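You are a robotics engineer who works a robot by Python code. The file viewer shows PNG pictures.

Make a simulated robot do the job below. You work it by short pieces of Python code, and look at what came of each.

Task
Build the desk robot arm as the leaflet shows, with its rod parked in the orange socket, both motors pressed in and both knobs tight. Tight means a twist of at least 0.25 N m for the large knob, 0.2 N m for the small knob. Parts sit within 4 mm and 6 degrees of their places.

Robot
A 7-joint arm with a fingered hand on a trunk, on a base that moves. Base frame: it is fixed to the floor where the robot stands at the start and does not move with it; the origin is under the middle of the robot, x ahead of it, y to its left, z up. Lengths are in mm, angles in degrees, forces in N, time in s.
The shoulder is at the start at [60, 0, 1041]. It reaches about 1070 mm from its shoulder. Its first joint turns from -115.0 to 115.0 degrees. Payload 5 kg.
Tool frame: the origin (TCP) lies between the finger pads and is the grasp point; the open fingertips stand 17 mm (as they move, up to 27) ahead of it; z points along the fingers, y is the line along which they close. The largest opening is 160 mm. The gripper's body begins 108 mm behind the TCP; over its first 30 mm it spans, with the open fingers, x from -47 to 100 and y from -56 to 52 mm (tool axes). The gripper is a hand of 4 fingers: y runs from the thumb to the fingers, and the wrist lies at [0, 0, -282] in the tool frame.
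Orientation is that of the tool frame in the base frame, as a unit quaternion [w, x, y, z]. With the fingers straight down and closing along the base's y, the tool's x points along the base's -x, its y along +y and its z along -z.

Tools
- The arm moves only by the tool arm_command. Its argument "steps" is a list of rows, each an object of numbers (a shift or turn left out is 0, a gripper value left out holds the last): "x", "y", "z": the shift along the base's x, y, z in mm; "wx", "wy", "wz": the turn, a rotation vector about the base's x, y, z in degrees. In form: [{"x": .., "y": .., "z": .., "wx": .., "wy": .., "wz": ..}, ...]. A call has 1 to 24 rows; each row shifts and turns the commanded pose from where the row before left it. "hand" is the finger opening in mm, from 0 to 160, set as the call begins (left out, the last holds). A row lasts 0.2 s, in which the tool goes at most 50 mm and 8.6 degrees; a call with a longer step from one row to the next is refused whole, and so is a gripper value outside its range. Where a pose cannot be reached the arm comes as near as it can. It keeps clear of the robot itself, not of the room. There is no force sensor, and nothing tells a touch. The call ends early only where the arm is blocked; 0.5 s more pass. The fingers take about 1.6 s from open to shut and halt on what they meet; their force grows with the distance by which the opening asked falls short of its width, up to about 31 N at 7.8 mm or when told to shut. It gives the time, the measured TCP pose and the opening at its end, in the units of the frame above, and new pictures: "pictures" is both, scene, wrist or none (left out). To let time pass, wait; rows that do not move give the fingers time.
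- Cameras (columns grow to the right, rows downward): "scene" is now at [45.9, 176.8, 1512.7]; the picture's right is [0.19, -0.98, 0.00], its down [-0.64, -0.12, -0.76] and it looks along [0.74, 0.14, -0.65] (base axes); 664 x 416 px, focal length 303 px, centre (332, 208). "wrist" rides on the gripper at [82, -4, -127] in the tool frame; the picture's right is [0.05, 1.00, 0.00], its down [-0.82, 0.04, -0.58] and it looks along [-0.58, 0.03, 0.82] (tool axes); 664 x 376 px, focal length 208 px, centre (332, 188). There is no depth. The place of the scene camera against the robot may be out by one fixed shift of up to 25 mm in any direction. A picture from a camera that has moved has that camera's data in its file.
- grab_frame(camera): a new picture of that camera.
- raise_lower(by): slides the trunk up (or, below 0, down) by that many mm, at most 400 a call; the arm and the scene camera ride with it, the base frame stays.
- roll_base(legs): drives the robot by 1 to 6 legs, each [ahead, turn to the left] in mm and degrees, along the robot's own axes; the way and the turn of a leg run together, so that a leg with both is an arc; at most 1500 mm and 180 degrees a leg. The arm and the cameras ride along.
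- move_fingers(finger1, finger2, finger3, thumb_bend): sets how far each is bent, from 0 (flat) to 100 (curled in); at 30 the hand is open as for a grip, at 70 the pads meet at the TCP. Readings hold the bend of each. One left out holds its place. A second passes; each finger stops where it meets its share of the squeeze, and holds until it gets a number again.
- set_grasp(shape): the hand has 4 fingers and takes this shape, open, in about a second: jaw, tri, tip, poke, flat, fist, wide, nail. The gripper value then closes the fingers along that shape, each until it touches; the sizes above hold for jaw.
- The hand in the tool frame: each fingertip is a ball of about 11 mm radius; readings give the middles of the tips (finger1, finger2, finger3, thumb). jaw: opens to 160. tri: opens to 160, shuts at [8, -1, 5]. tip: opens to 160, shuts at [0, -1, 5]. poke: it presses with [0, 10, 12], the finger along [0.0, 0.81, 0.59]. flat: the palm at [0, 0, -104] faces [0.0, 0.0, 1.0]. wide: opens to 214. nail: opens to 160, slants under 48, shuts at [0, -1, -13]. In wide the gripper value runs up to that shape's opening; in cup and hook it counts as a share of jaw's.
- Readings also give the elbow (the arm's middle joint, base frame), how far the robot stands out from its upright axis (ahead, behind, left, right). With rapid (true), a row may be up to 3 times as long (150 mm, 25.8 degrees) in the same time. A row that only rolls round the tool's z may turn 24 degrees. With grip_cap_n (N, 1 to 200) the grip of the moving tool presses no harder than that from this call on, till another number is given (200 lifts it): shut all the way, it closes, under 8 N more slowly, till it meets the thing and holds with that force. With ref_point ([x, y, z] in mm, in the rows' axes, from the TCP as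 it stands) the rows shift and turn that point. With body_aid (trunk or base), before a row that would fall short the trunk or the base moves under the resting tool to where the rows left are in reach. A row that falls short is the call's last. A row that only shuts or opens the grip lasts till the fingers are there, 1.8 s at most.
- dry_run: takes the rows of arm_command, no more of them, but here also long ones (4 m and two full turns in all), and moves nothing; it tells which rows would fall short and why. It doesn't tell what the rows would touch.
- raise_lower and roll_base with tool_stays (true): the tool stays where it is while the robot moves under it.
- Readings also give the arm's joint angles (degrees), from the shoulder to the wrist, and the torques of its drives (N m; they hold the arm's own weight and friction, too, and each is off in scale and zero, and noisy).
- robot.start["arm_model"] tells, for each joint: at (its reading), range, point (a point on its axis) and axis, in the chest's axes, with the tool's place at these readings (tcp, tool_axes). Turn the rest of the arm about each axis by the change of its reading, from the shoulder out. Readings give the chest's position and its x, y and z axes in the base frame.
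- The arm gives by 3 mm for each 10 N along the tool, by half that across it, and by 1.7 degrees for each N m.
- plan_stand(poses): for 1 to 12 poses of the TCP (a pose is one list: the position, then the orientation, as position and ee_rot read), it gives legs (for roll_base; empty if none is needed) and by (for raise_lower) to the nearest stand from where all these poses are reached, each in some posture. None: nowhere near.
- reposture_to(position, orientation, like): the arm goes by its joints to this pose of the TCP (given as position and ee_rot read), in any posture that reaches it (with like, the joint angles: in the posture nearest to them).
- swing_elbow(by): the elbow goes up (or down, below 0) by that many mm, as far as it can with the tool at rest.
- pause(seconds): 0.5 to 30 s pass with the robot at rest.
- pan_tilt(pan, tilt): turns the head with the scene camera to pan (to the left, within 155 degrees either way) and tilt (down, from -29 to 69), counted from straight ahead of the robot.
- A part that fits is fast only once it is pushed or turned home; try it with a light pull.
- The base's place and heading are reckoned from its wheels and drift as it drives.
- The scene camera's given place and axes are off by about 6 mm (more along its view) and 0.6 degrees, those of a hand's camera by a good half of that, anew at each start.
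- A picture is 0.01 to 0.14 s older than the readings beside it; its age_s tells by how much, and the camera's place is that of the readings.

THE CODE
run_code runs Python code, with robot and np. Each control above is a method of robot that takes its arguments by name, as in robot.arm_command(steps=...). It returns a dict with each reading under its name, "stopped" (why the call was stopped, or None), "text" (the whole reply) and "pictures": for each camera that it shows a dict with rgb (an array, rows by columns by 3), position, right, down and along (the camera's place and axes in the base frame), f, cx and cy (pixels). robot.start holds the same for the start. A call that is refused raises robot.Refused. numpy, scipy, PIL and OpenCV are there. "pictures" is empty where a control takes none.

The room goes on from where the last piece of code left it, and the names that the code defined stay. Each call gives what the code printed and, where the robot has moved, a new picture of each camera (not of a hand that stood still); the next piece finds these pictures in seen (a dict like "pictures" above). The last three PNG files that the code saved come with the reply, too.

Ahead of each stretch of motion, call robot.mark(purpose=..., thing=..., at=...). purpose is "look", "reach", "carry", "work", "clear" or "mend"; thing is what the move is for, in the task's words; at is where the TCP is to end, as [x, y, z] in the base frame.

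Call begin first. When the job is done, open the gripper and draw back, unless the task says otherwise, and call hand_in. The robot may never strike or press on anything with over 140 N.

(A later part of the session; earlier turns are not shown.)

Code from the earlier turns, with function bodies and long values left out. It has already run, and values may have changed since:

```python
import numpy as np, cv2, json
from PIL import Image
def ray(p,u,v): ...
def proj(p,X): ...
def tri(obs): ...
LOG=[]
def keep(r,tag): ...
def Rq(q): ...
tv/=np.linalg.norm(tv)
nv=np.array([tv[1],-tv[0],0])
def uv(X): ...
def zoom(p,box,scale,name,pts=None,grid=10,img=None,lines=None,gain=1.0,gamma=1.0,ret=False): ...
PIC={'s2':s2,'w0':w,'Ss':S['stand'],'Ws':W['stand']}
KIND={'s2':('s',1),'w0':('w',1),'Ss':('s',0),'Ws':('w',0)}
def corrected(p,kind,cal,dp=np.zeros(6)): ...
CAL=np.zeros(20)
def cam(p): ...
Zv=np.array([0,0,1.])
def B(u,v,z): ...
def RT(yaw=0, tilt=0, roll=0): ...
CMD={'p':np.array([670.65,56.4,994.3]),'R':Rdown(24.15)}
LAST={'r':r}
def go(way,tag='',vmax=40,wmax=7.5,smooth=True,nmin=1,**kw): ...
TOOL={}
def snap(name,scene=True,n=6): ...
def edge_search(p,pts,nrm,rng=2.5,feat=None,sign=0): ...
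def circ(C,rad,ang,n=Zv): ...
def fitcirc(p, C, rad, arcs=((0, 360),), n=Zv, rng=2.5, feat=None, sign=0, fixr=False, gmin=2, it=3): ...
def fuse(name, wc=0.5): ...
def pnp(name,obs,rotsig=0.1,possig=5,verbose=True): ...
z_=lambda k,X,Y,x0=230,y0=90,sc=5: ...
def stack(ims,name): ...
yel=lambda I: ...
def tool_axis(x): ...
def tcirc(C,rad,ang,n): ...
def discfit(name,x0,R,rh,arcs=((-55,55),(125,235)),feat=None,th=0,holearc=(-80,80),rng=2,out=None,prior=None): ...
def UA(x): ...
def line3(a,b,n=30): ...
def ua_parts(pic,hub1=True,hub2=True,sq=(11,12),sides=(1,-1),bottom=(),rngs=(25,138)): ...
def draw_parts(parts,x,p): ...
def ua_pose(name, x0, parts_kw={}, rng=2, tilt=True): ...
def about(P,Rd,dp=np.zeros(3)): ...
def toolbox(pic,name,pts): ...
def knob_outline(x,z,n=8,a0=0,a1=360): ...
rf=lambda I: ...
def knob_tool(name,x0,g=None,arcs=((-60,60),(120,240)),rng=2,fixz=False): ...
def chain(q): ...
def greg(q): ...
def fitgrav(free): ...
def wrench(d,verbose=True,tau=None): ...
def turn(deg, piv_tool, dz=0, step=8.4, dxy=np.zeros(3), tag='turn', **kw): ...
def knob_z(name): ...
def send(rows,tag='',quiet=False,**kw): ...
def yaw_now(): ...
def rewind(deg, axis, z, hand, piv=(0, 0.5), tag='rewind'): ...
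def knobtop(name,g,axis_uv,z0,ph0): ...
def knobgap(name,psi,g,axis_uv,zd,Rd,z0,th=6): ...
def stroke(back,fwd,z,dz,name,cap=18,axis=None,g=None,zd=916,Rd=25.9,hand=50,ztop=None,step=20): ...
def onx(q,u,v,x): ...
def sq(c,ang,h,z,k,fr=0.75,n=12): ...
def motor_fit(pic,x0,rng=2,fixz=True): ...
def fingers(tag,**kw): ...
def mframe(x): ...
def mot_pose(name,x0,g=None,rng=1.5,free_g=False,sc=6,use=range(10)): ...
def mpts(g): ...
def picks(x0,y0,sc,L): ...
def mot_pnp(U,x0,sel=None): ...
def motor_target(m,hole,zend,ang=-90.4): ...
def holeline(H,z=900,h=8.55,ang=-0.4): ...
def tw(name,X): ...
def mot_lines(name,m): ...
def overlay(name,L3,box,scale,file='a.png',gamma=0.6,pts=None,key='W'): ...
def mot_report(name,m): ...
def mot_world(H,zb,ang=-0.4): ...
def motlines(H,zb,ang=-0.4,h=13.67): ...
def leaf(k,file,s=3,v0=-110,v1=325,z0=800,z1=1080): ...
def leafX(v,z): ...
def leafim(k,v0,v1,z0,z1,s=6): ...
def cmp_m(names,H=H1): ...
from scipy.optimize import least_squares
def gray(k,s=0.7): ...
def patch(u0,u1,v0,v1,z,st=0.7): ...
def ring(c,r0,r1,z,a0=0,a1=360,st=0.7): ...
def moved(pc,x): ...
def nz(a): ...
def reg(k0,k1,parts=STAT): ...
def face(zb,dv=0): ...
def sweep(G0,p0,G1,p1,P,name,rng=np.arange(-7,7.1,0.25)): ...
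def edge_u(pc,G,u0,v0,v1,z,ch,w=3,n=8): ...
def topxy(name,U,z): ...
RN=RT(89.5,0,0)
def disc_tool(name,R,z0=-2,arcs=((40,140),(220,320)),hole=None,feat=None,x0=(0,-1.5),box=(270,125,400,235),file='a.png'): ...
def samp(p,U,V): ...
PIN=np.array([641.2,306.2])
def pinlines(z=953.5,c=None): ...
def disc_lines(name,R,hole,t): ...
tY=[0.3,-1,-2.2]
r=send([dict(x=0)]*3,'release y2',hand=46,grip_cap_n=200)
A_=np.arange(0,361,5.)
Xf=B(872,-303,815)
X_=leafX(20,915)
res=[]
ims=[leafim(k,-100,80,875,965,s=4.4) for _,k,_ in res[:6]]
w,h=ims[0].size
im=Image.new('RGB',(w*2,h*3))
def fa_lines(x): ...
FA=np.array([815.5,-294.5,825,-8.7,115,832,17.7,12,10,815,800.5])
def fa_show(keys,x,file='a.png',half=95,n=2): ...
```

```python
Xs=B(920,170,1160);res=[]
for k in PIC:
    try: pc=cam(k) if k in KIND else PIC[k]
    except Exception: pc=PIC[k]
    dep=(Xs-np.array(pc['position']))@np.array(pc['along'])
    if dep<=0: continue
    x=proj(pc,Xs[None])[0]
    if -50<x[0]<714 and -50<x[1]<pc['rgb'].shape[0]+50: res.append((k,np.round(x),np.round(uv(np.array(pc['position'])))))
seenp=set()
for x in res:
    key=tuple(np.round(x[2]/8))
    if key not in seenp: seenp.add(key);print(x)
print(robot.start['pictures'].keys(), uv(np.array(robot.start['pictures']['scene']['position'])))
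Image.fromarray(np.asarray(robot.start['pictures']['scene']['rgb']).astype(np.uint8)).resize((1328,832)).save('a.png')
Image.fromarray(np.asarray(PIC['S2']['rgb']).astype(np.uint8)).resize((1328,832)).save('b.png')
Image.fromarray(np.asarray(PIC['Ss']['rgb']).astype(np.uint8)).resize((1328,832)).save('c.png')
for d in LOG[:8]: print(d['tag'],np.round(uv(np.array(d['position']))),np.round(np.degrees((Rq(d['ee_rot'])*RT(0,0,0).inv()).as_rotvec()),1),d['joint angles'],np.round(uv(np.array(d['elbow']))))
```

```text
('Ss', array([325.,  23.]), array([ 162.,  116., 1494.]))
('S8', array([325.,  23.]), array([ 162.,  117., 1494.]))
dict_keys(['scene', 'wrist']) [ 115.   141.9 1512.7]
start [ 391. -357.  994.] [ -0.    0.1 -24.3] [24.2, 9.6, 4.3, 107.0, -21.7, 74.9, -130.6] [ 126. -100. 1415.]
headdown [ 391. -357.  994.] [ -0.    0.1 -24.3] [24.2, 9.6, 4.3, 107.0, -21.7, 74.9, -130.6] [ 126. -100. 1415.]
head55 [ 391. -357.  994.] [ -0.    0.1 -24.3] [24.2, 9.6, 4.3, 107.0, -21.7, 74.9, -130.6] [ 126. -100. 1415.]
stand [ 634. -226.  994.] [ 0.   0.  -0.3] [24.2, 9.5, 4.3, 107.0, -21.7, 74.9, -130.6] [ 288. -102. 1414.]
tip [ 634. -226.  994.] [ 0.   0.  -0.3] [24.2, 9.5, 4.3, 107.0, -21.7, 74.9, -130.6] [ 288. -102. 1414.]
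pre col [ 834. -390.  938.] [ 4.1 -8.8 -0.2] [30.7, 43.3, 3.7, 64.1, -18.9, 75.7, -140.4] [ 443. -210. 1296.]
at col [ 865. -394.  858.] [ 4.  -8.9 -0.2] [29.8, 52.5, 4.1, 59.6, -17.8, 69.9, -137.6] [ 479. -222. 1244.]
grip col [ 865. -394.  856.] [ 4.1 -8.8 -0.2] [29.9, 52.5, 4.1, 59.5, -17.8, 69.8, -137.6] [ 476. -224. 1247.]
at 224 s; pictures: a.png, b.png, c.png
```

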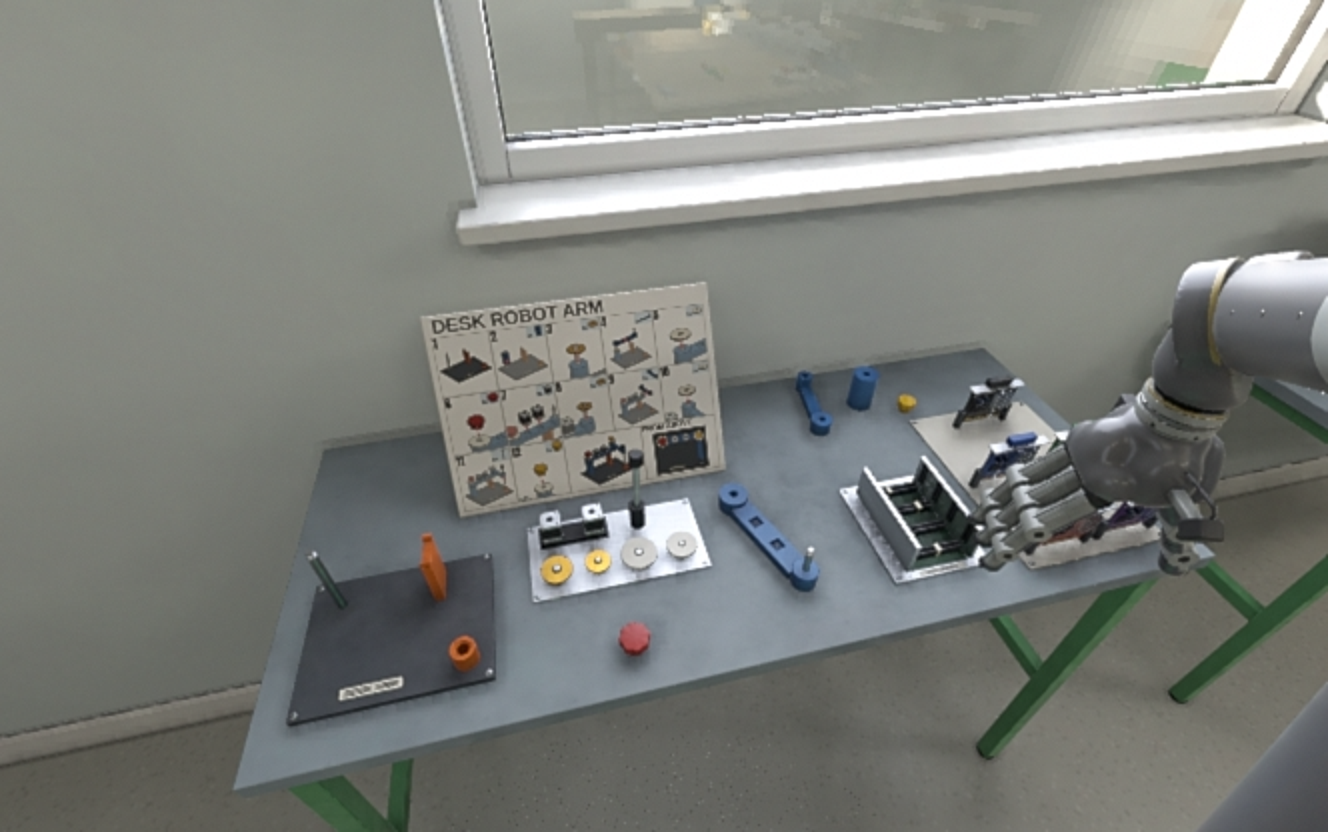

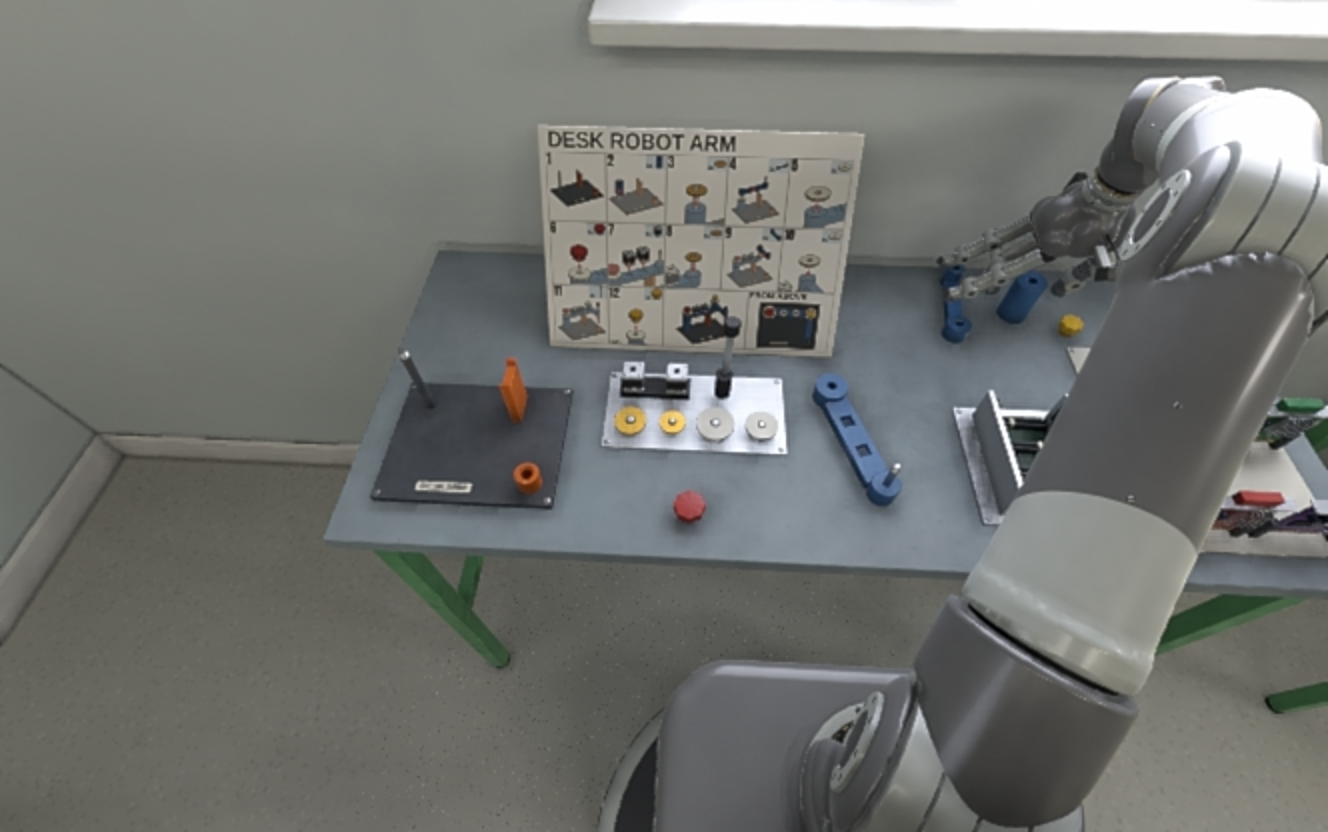

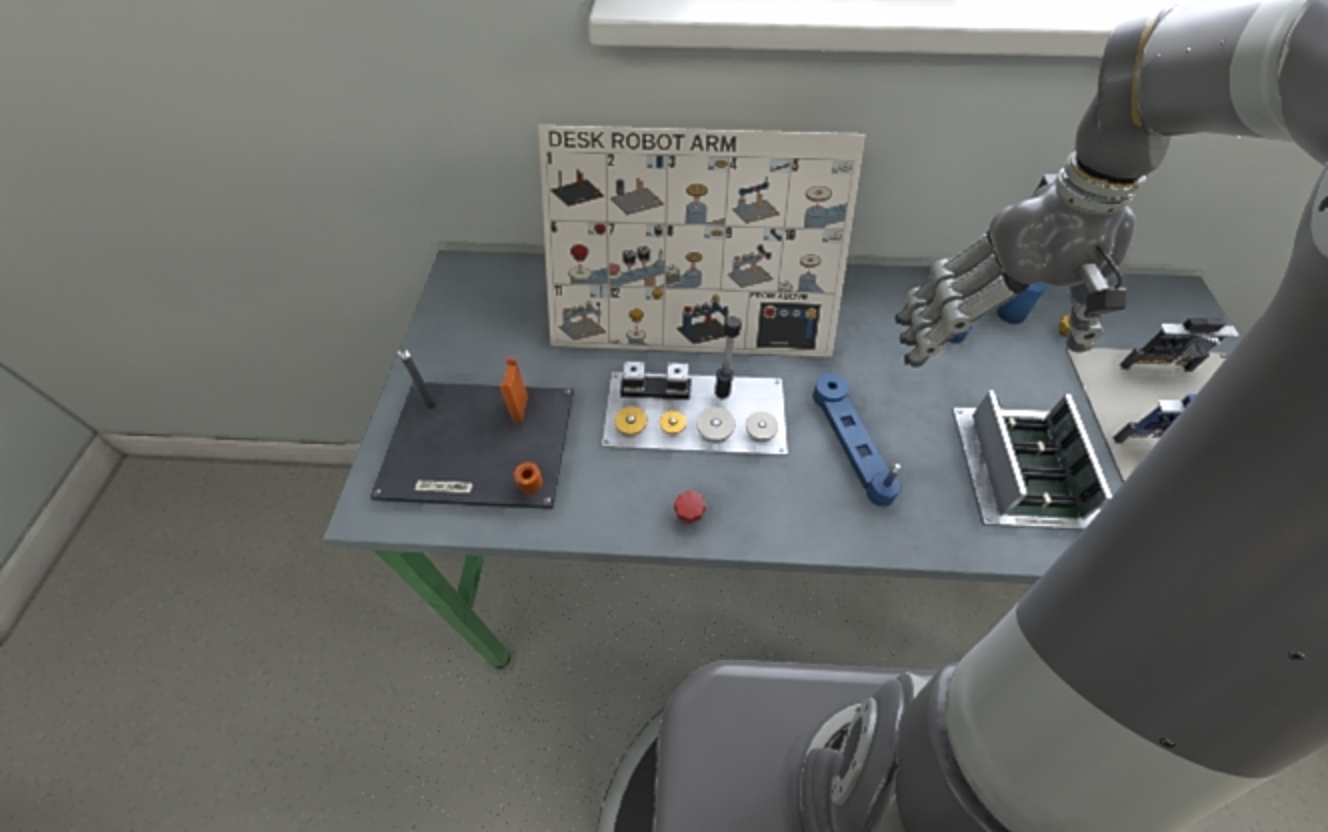

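```python
ps=robot.start['pictures']['scene']
try: ps=corrected(ps,('s',0),CAL,np.zeros(6))
except Exception as e: print(e)
pS=cam('Ss')
zoom(ps,(215,85,265,135),14,'a.png');zoom(pS,(280,0,330,35),14,'b.png');zoom(pS,(35,205,185,245),8,'c.png')
def on_u(p,U,u):
    o,d=ray(p,*U);return uv(o+d*(u-o@nv)/(d@nv))
def on_z(p,U,z):
    o,d=ray(p,*U);return uv(o+d*(z-o[2])/d[2])
print('floor line',on_z(pS,(100,229.7),0),on_z(pS,(170,232.3),0),'start',on_z(ps,(60,371),0))
print('table back',on_z(pS,(250,126.5),800.5),on_z(pS,(590,137.5),800.5))
```

```text
floor line [ 994.5 1498.2    0. ] [ 994.4 1088.6    0. ] start [ 993.8 1281.7    0. ]
table back [974.1 439.5 800.5] [ 963.4 -696.2  800.5]
at 224 s; pictures: a.png, b.png, c.png
```

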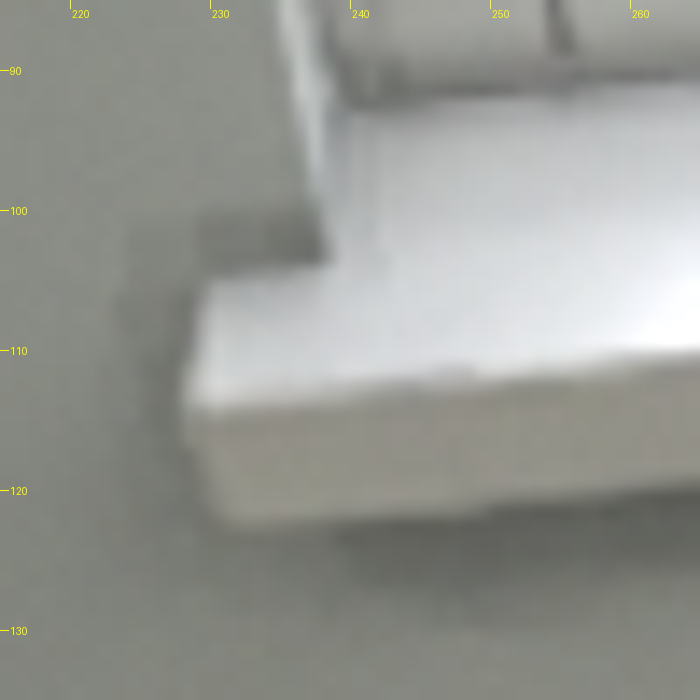

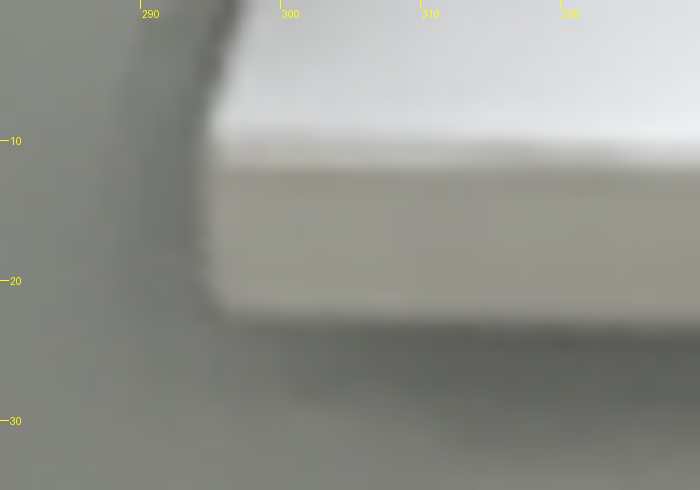

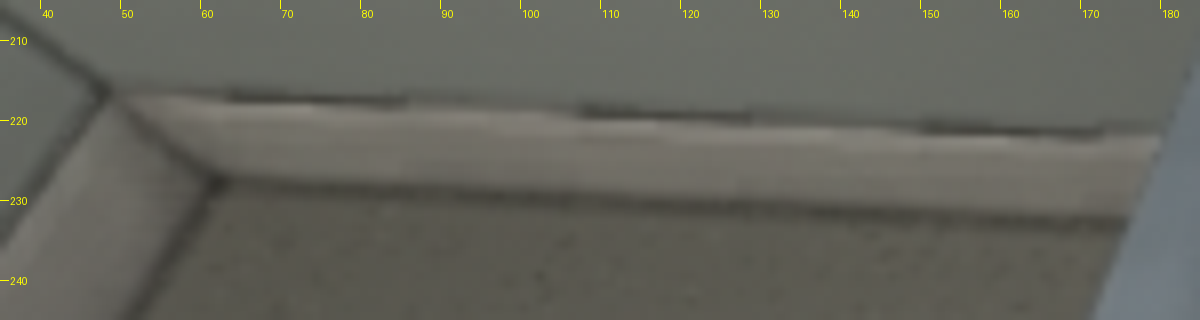

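```python
for uw in (985,1005,1015):
    b=on_u(ps,(229.7,104.7),uw);f=on_z(ps,(228.3,114),b[2]);fb=on_u(ps,(230.5,122.4),f[0]);f2=on_z(pS,(295,11.5),b[2]);fb2=on_u(pS,(295.5,22.6),f2[0])
    print(uw,'back top',b,'front top',f,f2,'front bottom',fb,fb2)
print(uv(tri([(ps,228.3,114),(pS,295,11.5)])[0]),uv(tri([(ps,230.5,122.4),(pS,295.5,22.6)])[0]))
am=robot.start['arm_model'];print(am)
# wrist size from the scene picture
d=LAST['r'];pts,axs,Rs,tcp=chain(d['joint angles']);Rc=np.array(d['chest axes']).T
print(pts,tcp)
W=CMD['p']+CMD['R'].apply([0,0,-282]);pc=cam('S90')
A_=np.arange(0,361,10.);n_=(W-pc['position'])/np.linalg.norm(W-pc['position'])
zoom(pc,(180,20,330,200),6,'a.png',lines=[proj(pc,circ(W,rr,A_,n_)) for rr in (2,40,60)],gamma=0.7)
```

```text
985 back top [ 985.   236.3 1188. ] front top [ 922.6  239.3 1188. ] [ 908.9  235.3 1188. ] front bottom [ 922.6  238.9 1164.6] [ 908.9  236.6 1164.7]
1005 back top [1005.   238.2 1180.4] front top [ 941.   241.2 1180.4] [ 927.4  238.2 1180.4] front bottom [ 941.   240.8 1156.4] [ 927.4  239.6 1156.6]
1015 back top [1015.   239.2 1176.6] front top [ 950.2  242.2 1176.6] [ 936.7  239.7 1176.6] front bottom [ 950.2  241.8 1152.4] [ 936.7  241.1 1152.5]
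[ 966.7  244.2 1167.1] [ 930.6  239.9 1158.1]
{'at': [24.17, 9.56, 4.28, 106.95, -21.71, 74.86, -130.55], 'range': [[-112.0, 112.0], [-18.0, 155.0], [-147.0, 147.0], [2.0, 147.0], [-164.0, 164.0], [-164.0, 164.0], [-172.0, 172.0]], 'point': [[60.0, 0.0, -99.9], [60.0, 0.0, 0.1], [77.5, -7.9, 114.5], [155.2, -39.5, 375.0], [277.7, -83.7, 354.3], [503.2, -164.0, 235.2], [503.2, -163.9, 165.1]], 'axis': [[0.0, 0.0, -1.0], [0.4095, 0.9123, 0.0], [0.1514, -0.068, 0.9861], [0.3411, 0.9399, 0.0124], [0.8433, -0.3002, -0.4459], [0.5632, 0.6581, -0.4997], [0.0004, 0.0004, -1.0]], 'slides': [False, False, False, False, False, False, False], 'tcp': [503.3, -163.9, -46.6], 'tool_axes': [[-1.0, 0.0, -0.0004], [0.0, 1.0, 0.0004], [0.0004, 0.0004, -1.0]]}
[[ 6.00000000e-02  0.00000000e+00 -9.99000000e-02]
 [ 6.00000000e-02  0.00000000e+00  1.00000000e-04]
 [ 1.51445894e-01 -9.98128606e-03  7.07685389e-02]
 [ 3.76029472e-01  3.66721929e-03  2.26563387e-01]
 [ 4.39707447e-01  1.18895516e-01  2.19084414e-01]
 [ 5.08109384e-01  3.68705416e-01  1.52756899e-01]
 [ 5.07993087e-01  3.68820487e-01  8.26570190e-02]] [ 0.5079458   0.36926289 -0.12904254]
at 224 s; pictures: a.png
```

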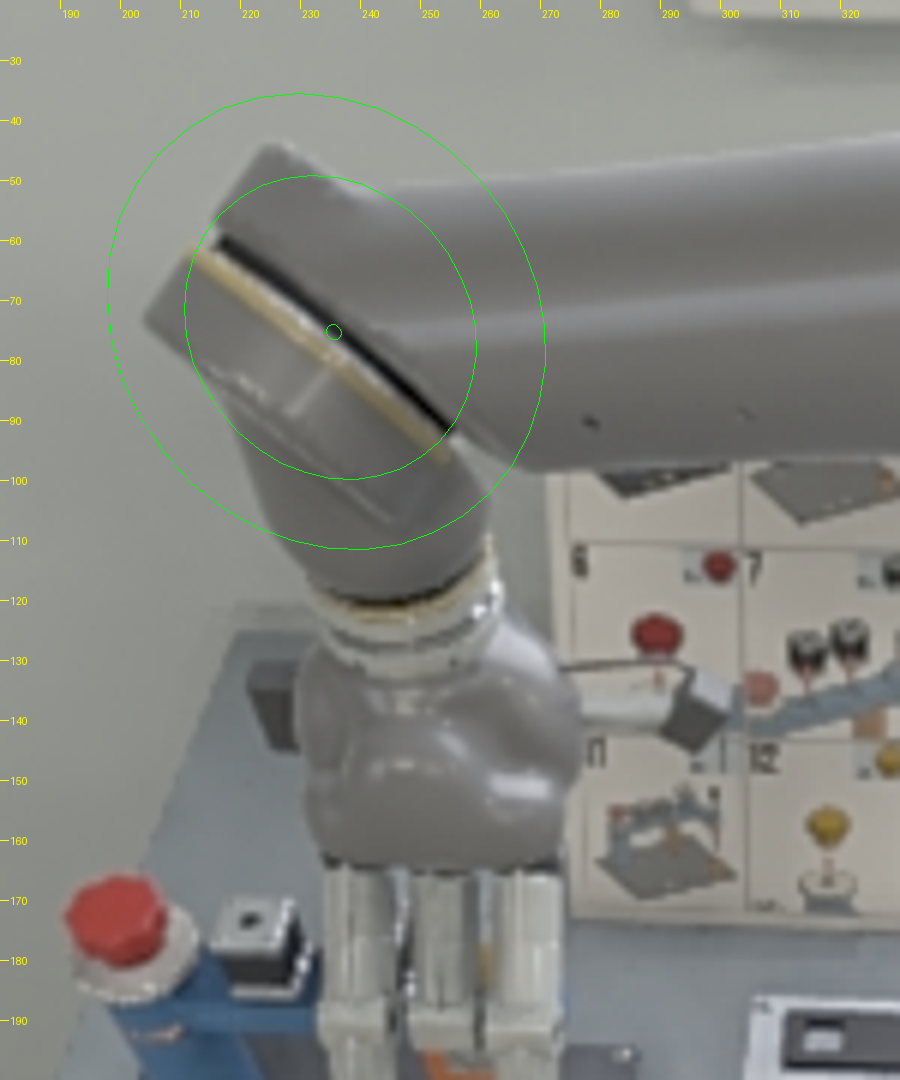

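```python
for i,d in enumerate(LOG[33:47]):
    print(33+i,d['tag'],np.round(uv(np.array(d['position'])),1),d['opening'],d['fingertips'],np.round(np.degrees((Rq(d['ee_rot'])*RT(0,0,0).inv()).as_rotvec()),1))
def fa_fit(keys,x0,free,arcs,verbose=True):
    x0=np.array(x0,float);x=x0.copy()
    for it in range(3):
        obs=[]
        for k in keys:
            pc=cam(k);L=fa_lines(x)
            for (li,sel) in arcs[k]:
                P=proj(pc,L[li]);T_=np.gradient(P,axis=0);T_/=np.linalg.norm(T_,axis=1)[:,None];N=np.c_[T_[:,1],-T_[:,0]]
                d,g=edge_search(pc,P[sel],N[sel],2.0 if it==0 else 1.2);ok=g>2
                obs.append((pc,li,np.array(sel)[ok],(P[sel]+N[sel]*d[:,None])[ok],N[sel][ok],keys.index(k)))
        def f(y):
            xx=x.copy();xx[free]=y[:len(free)];L=fa_lines(xx);off=y[len(free):].reshape(-1,2)
            return np.concatenate([((proj(pc,L[li][s])+off[j]-E)*N).sum(1) for pc,li,s,E,N,j in obs]+[off.ravel()*1.0])
        rr=least_squares(f,np.r_[x[free],np.zeros(2*len(keys))],loss='cauchy',f_scale=0.3);x[free]=rr.x[:len(free)]
    if verbose: print(np.round(x,2),np.round(rr.x[len(free):],2),'rms',np.round(np.median(np.abs(rr.fun))*1.48,2))
    return x
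al=list(range(60));ar=lambda a,b:[i%60 for i in range(a//6,b//6)];ln=list(range(2,10))
arcs={'W2':[(0,al),(4,ar(180,300)),(6,ln[:6]),(8,ln[:6]),(9,ln[:6])],'W1':[(0,al),(4,ar(180,300)),(6,ln),(8,ln),(9,ln)],
      'W27':[(0,al),(1,al),(4,ar(100,220)),(6,ln),(7,ln),(8,ln[3:])],'W30':[(0,al),(1,al),(4,ar(100,220)),(6,ln),(7,ln),(8,ln[3:])],'W26':[(0,ar(200,400)),(1,al),(6,ln),(8,ln[3:])]}
FA=fa_fit(list(arcs),FA,list(range(11)),arcs)
fa_show(['W2','W1','W27','W30'],FA)
```

```text
33 clear y1 [630.8 451.1 966.1] 49.8 [[30.9, 124.1, -15.3], [-0.6, 34.8, -10.3], [-29.8, 122.4, -11.6], [-0.5, -38.3, -11.5]] [ 1.4 -2.6  1.7]
34 jaw [630.7 451.  966. ] 158.5 [[30.2, 90.9, 6.7], [-0.1, 84.5, 7.6], [-30.1, 89.7, 8.0], [0.0, -88.1, 6.2]] [ 1.3 -2.7  1.7]
35 over upper arm [ 615.2 -108.1  890.6] 56.2 [[29.9, 38.0, 6.2], [-0.2, 39.7, 5.2], [-30.1, 37.9, 6.2], [-0.3, -41.3, 3.5]] [ 0.2  0.2 18.5]
36 at upper arm [ 618.8 -112.6  819.8] 56.2 [[29.9, 38.0, 6.2], [-0.2, 39.7, 5.2], [-30.1, 37.9, 6.2], [-0.3, -41.3, 3.5]] [ 0.1  0.1 18.5]
37 touch table [ 619.7 -113.2  818.8] 56.2 [[29.9, 38.0, 6.2], [-0.2, 39.7, 5.2], [-30.1, 37.9, 6.2], [-0.3, -41.3, 3.5]] [ 0.   0.  18.5]
38 grip upper arm [ 619.7 -113.5  818.7] 29.5 [[30.9, 24.6, 6.0], [-0.3, 24.4, 6.3], [-30.2, 24.4, 6.4], [0.1, -26.8, 4.8]] [ 0.   0.  18.5]
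39 lift upper arm [ 619.3 -113.4  849.2] 29.5 [[30.9, 24.6, 6.0], [-0.3, 24.4, 6.3], [-30.2, 24.4, 6.4], [0.1, -26.8, 4.8]] [ 0.   0.  18.5]
40 upper arm over post [638.8 394.8 953.7] 29.2 [[30.9, 24.6, 6.0], [-0.3, 24.4, 6.3], [-30.2, 24.4, 6.4], [0.1, -26.8, 4.8]] [-0.  -0.  89.8]
41 upper arm on post [641.  393.8 921.5] 29.0 [[29.4, 24.0, 5.9], [-0.1, 24.9, 5.7], [-30.2, 24.4, 6.4], [0.1, -26.8, 4.8]] [ 0.4 -0.  89.9]
42 upper arm down [641.6 394.1 903.6] 29.2 [[30.3, 25.4, 6.7], [-0.1, 24.9, 5.7], [-30.2, 24.4, 6.4], [0.1, -26.8, 4.8]] [-0.9  1.1 90. ]
43 seat [641.8 394.1 903.4] 28.9 [[30.3, 25.4, 6.7], [-0.1, 24.9, 5.7], [-30.2, 24.4, 6.4], [0.1, -26.8, 4.8]] [-0.9  1.1 90. ]
44 release upper arm [642.1 393.3 900. ] 55.5 [[29.9, 39.0, 6.5], [-0.1, 38.1, 6.2], [-30.1, 39.6, 7.1], [0.5, -39.6, 3.7]] [-0.9  1.  90. ]
45 clear upper arm [630.2 383.6 975.3] 55.4 [[29.9, 39.0, 6.5], [0.1, 38.6, 6.2], [-30.1, 39.6, 7.1], [0.5, -39.6, 3.7]] [ 0.  -0.1 84.1]
46 nail [629.8 383.3 975.6] 159.3 [[29.0, 116.6, -7.8], [0.1, 89.7, 6.5], [-29.9, 118.7, -9.1], [0.0, -89.8, 6.6]] [-0.   0.1 84.1]
[ 815.59 -294.04  823.98   -9.21  116.65  831.45   17.83   13.94   10.65
  813.49  798.47] [ 1.54  0.2   0.72  0.19 -1.1   0.5   0.08 -0.18 -0.39  0.46] rms 0.29
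at 224 s; pictures: a.png
```

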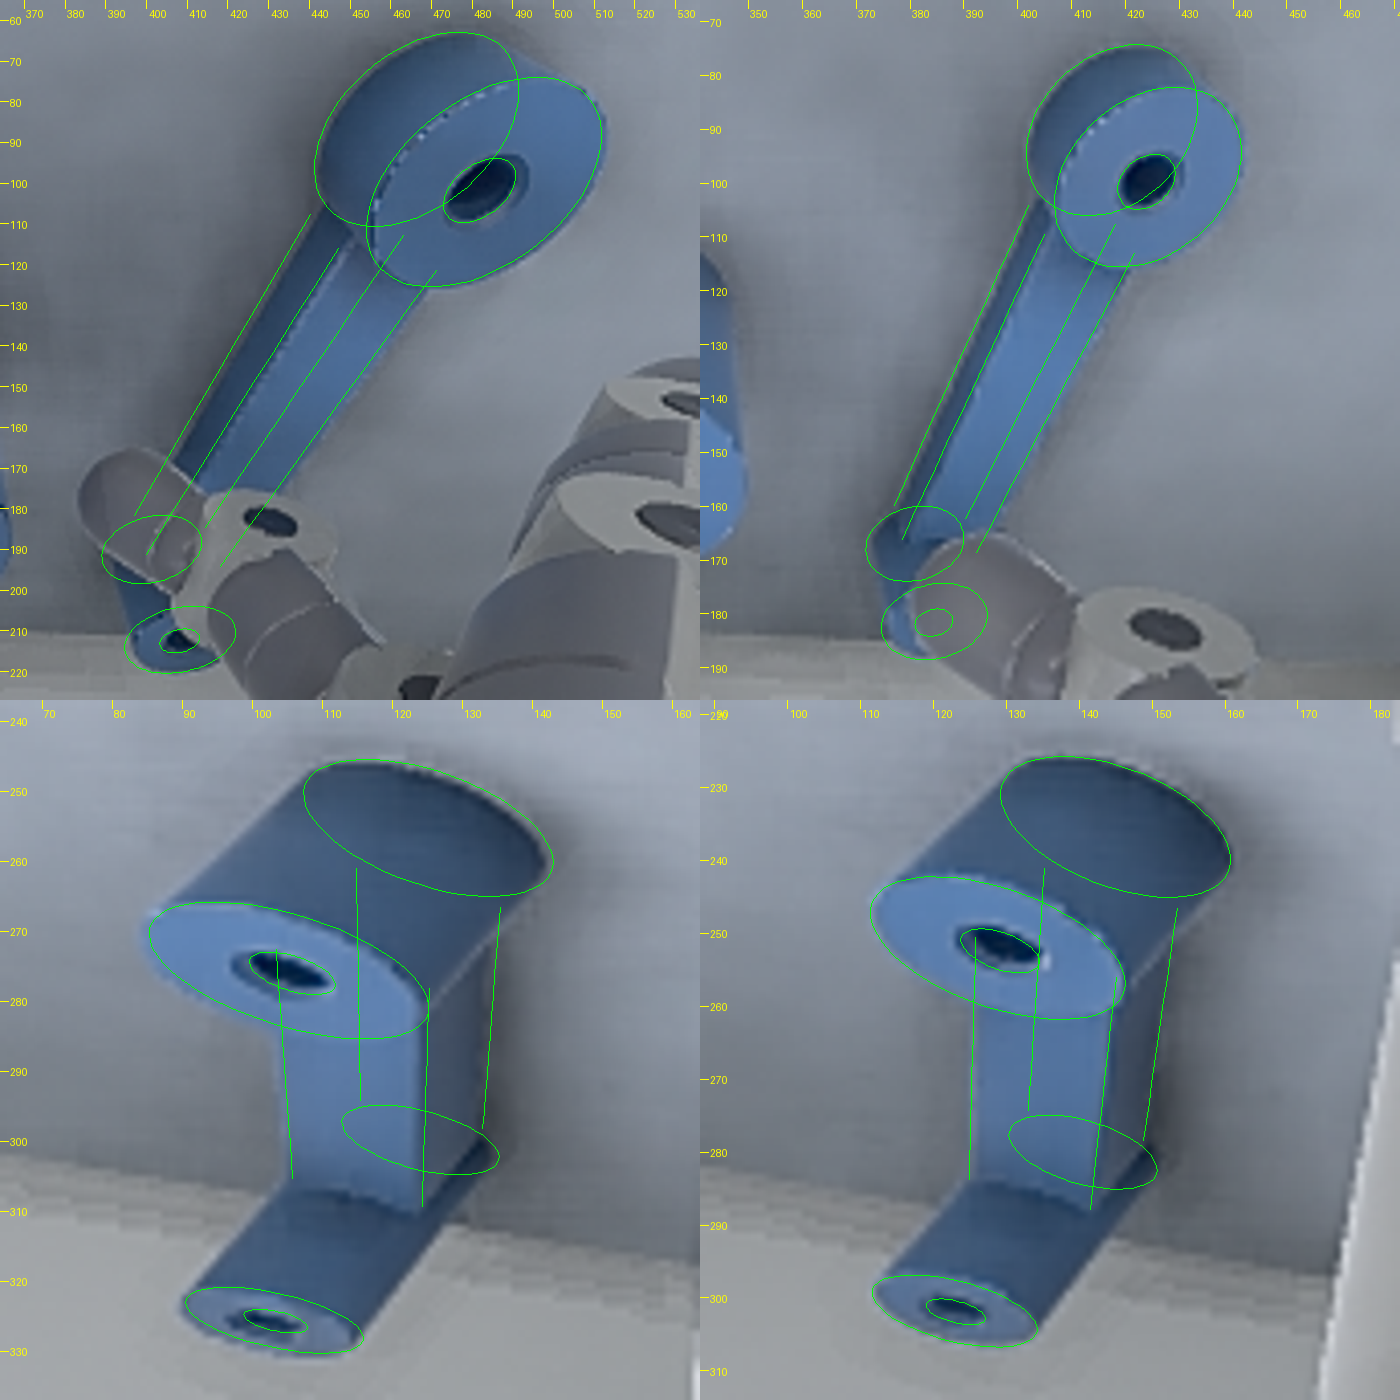

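```python
def drybig(way):
    big=[];p=CMD['p'];R=CMD['R']
    for P,Rn in way:
        Rn=R if Rn is None else Rn
        d=P-p;w=np.degrees((Rn*R.inv()).as_rotvec());big.append(dict(x=float(d[0]),y=float(d[1]),z=float(d[2]),wx=float(w[0]),wy=float(w[1]),wz=float(w[2])));p=P;R=Rn
    print(robot.dry_run(steps=big)['text'])
aF=-9.0
G=np.array([815.5,-294.3])+55*np.array([np.cos(np.radians(aF)),np.sin(np.radians(aF))]);print(G)
w1_=[(B(641.4,306.2,965),RN),(B(642,280,1000),RT(82,0,0))]
w2_=[(B(680,30,1010),RT(45,4,0)),(B(760,-230,965),RT(5,10,0)),(B(825,-295,900),RT(aF,10,0)),(B(852,-300,862),RT(aF,8,0))]
w3_=[(B(G[0],G[1],819),RT(aF,0,0)),(B(850,-300,850),RT(aF,0,0)),(B(740,-230,960),RT(-40,0,0)),(B(650,30,1010),RT(-110,0,0)),(B(586,306,1000),RT(-180.5,0,0)),(B(586,306,932),RT(-180.5,0,0))]
drybig(w1_+w2_+w3_[:1]);drybig(w1_+w2_+w3_)
```

```text
[ 869.82285873 -302.90389558]
every row is in reach
fingertips at the last pose, as now bent (base frame): [[855.0, 196.0, 831.0], [908.0, 117.0, 828.0], [912.0, 213.0, 832.0], [926.0, 49.0, 831.0]]
every row is in reach
fingertips at the last pose, as now bent (base frame): [[484.0, 420.0, 944.0], [420.0, 490.0, 941.0], [430.0, 395.0, 945.0], [392.0, 554.0, 944.0]]
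at 224 s; pictures: scene, wrist
```

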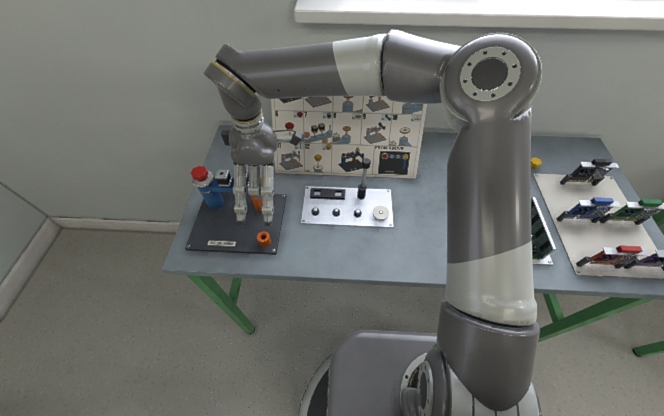

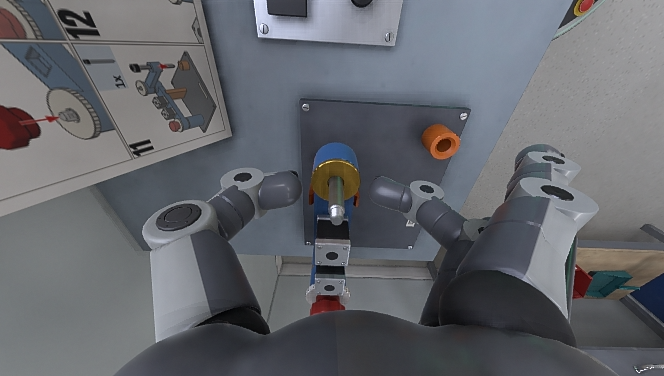

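```python
r=go(w1_,'clear y2',vmax=25,quiet=True)
robot.mark(purpose='reach',thing='forearm',at=list(B(G[0],G[1],819)))
r=robot.set_grasp(shape='jaw');r['tag']='jaw';keep(r,'jaw');LAST['r']=r
r=go(w2_,'over forearm',vmax=42,hand=48)
wrench(r);snap('91');fuse('91',0.4)
fa_show(['W91'],FA,n=1)
```

```text
t 230.4 uvz [ 851.2 -300.9  858.6] err [-0.8 -0.9 -3.4] rot err [-0.04  0.01 -0.13] open 48.4 stopped None
  q [52.7, 60.0, 61.1, 73.7, -76.7, 79.4, -95.2] tau [-0.14, -29.26, 10.19, -6.98, -0.04, -0.41, 0.13] chest z 1041.0
  tips [[30.0, 34.1, 6.6], [-0.3, 33.9, 5.7], [-29.8, 34.3, 5.5], [0.9, -37.5, 4.6]] [58.0, 58.0, 58.0, 58.0]
over forearm F(u,v,z) [-0.1 -0.1  0. ] M [0.09 0.02 0.04] dtau [-0.09 -0.24 -0.06  0.04 -0.07 -0.05  0.03]
at 230 s; pictures: scene, wrist, a.png
```

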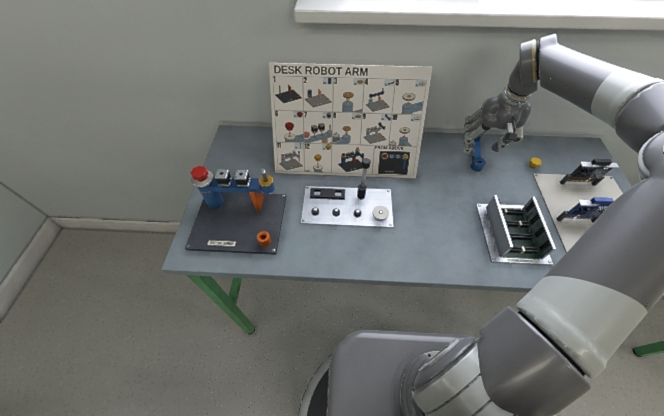

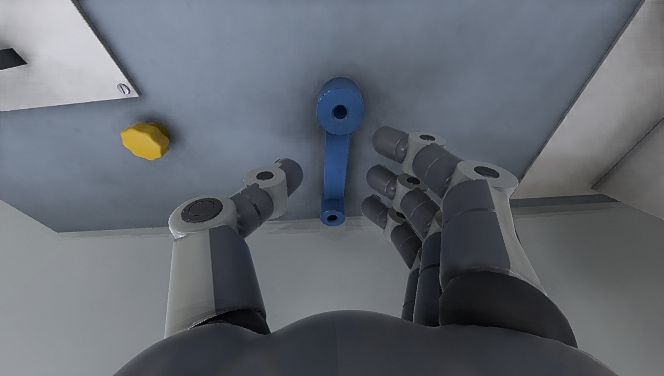

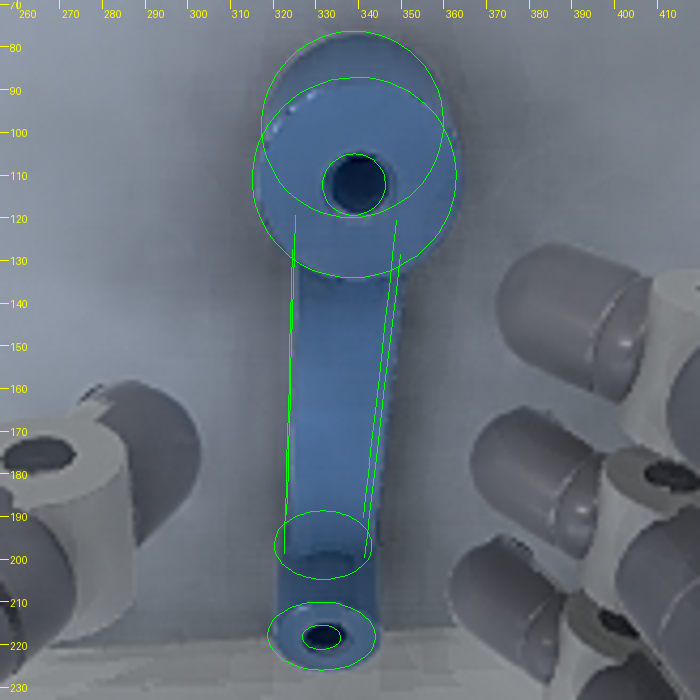

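```python
FA0=FA.copy();FA0[[2,4,5,7,8,9,10]]=[824.5,115.3,832,13.3,10.3,814.7,800]
pc=cam('W91')
Cb,rb,rms,_=fitcirc(pc,B(815.5,-293.5,824.5),17.8,arcs=((30,130),(230,330)));print(uv(Cb),rb,rms)
Cb2,rb,rms,_=fitcirc(pc,B(815.5,-293.5,823.5),5.6);print(uv(Cb2),rb,rms)
Cs,rs,rms,_=fitcirc(pc,B(930,-311.5,832),13.3,arcs=((-110,110),));print(uv(Cs),rs,rms)
d=uv(Cs)-uv(Cb);aF=np.degrees(np.arctan2(d[1],d[0]));print(aF,np.hypot(*d[:2]),'tcp-cmd',uv(TOOL['91']['fp'])-uv(TOOL['91']['cp']))
G=uv(Cb)[:2]+55*d[:2]/np.hypot(*d[:2])+[0.5,1.0];print(G)
RF=RT(aF,0,0)
r=go([(B(864,-301,836),RT(aF,3.5,0)),(B(G[0],G[1],821),RF)],'at forearm',vmax=11,wmax=2.5)
wrench(r);snap('92');fuse('92',0.4)
FA1=FA0.copy();FA1[[0,1,3]]=[*uv(Cb)[:2],aF]
fa_show(['W92'],FA1,n=1)
```

```text
[ 815.5 -293.1  824.5] 18.089494534865537 0.5023480910313721
[ 815.9 -293.1  823.5] 5.171911702304708 0.2086377438142931
[ 930.6 -311.2  832. ] 13.896601928256539 0.18246302518429144
-8.93683593093914 116.51446262159905 tcp-cmd [-0.4 -0.7 -1.4]
[ 870.33231084 -300.6440037 ]
t 232.1 uvz [ 870.1 -300.   818.1] err [-0.2  0.6 -2.9] rot err [ 0.13 -0.1  -0.11] open 48.4 stopped None
  q [42.4, 66.9, 54.2, 57.4, -77.0, 90.5, -105.8] tau [-0.43, -32.21, 8.11, -6.8, 0.18, -0.05, 0.07] chest z 1041.0
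  tips [[30.0, 34.1, 6.6], [-0.3, 33.9, 5.7], [-29.8, 34.3, 5.5], [0.9, -37.5, 4.6]] [58.0, 58.0, 58.0, 58.0]
at forearm F(u,v,z) [-0.1 -0.1  1. ] M [-0.   -0.02 -0.01] dtau [-0.38  0.38 -0.56  0.24  0.06 -0.01 -0.01]
at 232 s; pictures: scene, wrist, a.png
```

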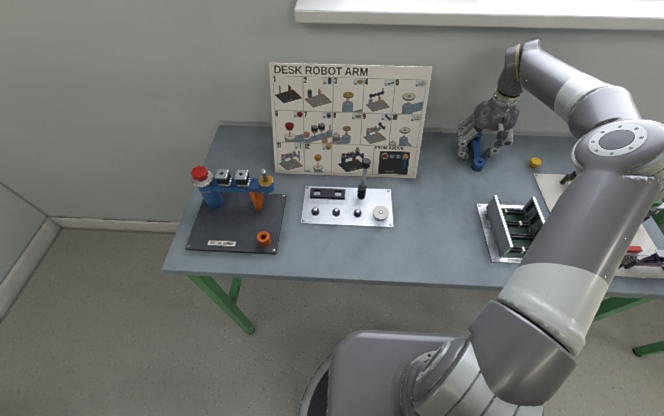

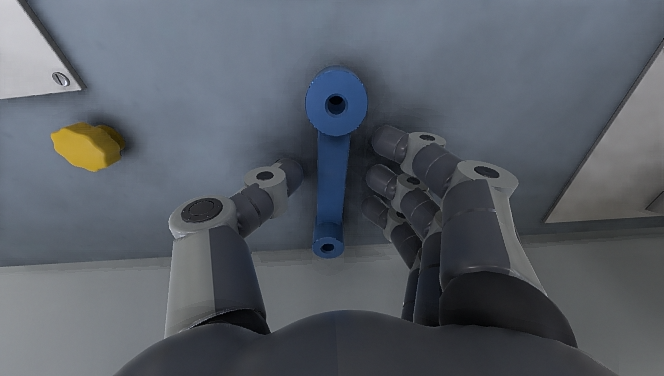

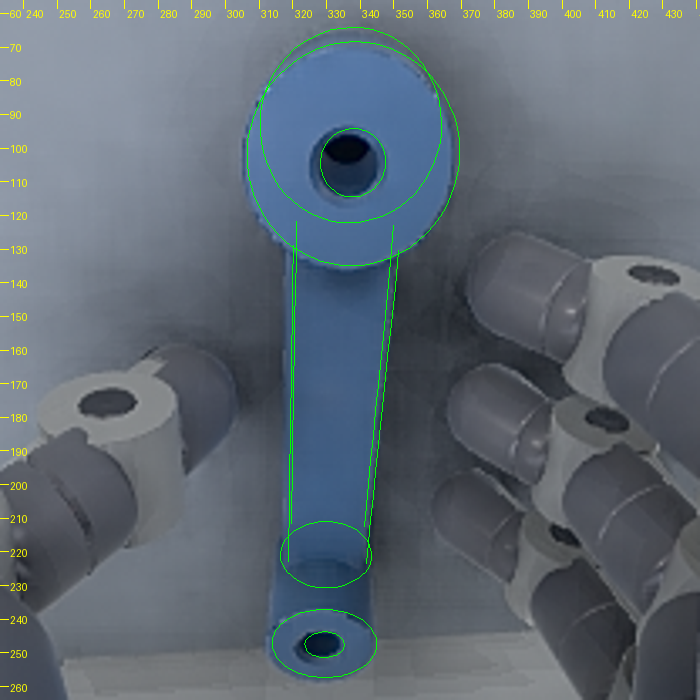

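```python
r=go([(B(G[0]-0.1,G[1]-0.7,818.3),RF)],'touch table',vmax=3);wrench(r)
r=send([dict(x=0)]*2,'grip forearm',hand=0,grip_cap_n=22);wrench(r)
snap('93',scene=False);fuse('93',0.0)
fa_show(['W93'],FA1,n=1)
```

```text
t 232.8 uvz [ 870.3 -300.4  817.7] err [ 0.1  0.9 -0.6] rot err [0.34 0.05 0.12] open 48.4 stopped None
  q [42.4, 67.1, 54.2, 57.1, -76.8, 90.5, -106.0] tau [0.37, -28.31, 6.36, -6.43, -0.28, -0.33, 0.06] chest z 1041.1
  tips [[30.0, 34.1, 6.6], [-0.3, 33.9, 5.7], [-29.8, 34.3, 5.5], [0.9, -37.5, 4.6]] [58.0, 58.0, 58.0, 58.0]
touch table F(u,v,z) [-1.3  1.6  6.8] M [-0.05 -0.14 -0.01] dtau [ 0.42  4.33 -2.31  0.59 -0.41 -0.29 -0.02]
t 233.7 uvz [ 869.7 -299.8  817.5] err [-0.5  1.5 -0.8] rot err [ 0.03 -0.23  0.  ] open 32.9 stopped None
  q [42.3, 67.0, 54.1, 57.1, -77.0, 90.5, -105.9] tau [-0.56, -29.21, 6.89, -5.27, 0.12, -0.09, 0.12] chest z 1041.0
  tips [[30.5, 25.8, 5.7], [-0.6, 24.8, 5.9], [-29.6, 23.5, 6.0], [0.1, -30.3, 4.3]] [63.0, 63.0, 63.0, 61.0]
grip forearm F(u,v,z) [-0.  -0.5  5.9] M [0.16 0.02 0.04] dtau [-0.51  3.43 -1.75  1.78  0.   -0.04  0.04]
at 234 s; pictures: scene, wrist, a.png
```

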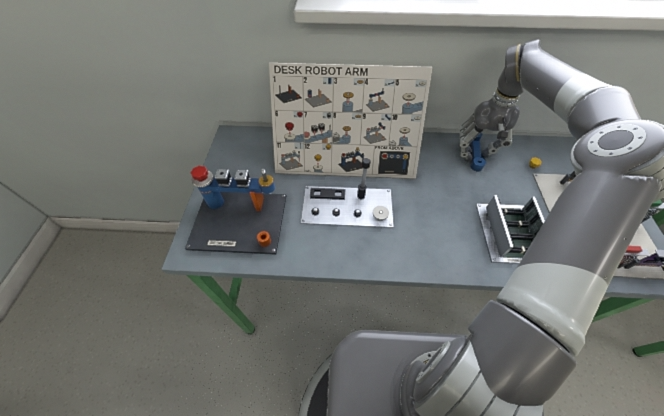

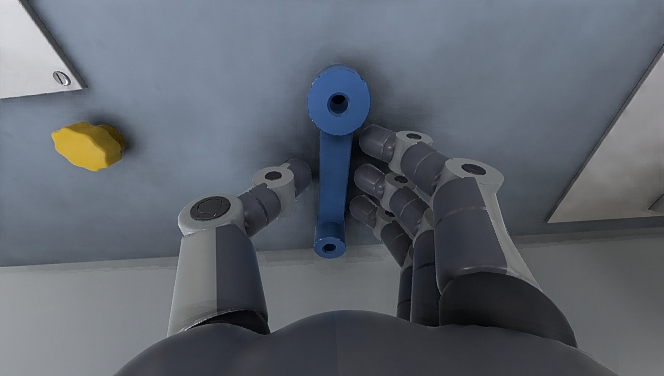

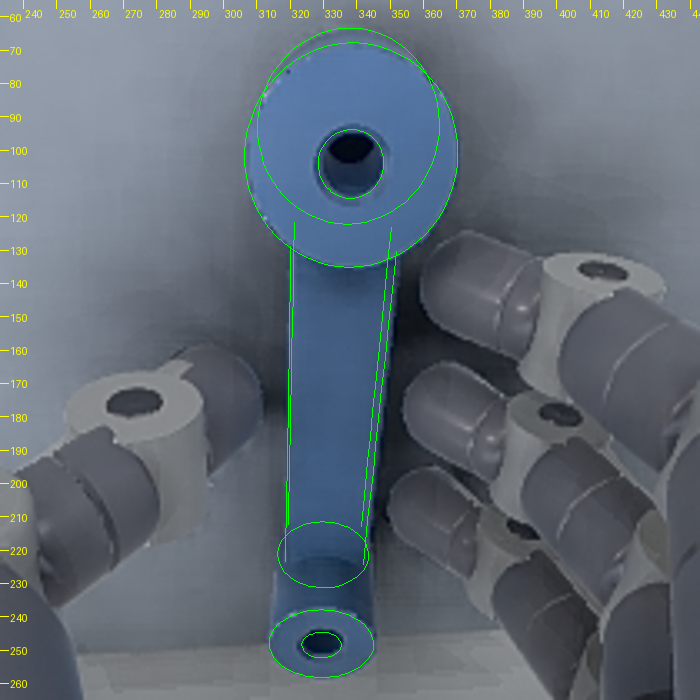

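```python
r=send([dict(x=0)]*5,'grip forearm b',hand=0,grip_cap_n=22);wrench(r)
snap('94',scene=False);fuse('94',0.0)
fa_show(['W94'],FA1,n=1)
```

```text
t 235.2 uvz [ 869.3 -299.9  817.3] err [-0.9  1.4 -1. ] rot err [ 0.05 -0.34 -0.11] open 18.8 stopped None
  q [42.5, 66.9, 54.2, 57.6, -77.0, 90.2, -105.6] tau [0.0, -29.12, 7.13, -5.08, 0.22, 0.05, 0.12] chest z 1041.0
  tips [[29.7, 15.2, 6.1], [0.0, 14.8, 5.9], [-29.9, 14.9, 6.1], [-0.1, -23.4, 2.7]] [67.0, 68.0, 68.0, 64.0]
grip forearm b F(u,v,z) [ 0.8 -0.4  5.6] M [0.05 0.1  0.04] dtau [ 0.05  3.45 -1.56  1.95  0.1   0.1   0.04]
at 235 s; pictures: scene, wrist, a.png
```

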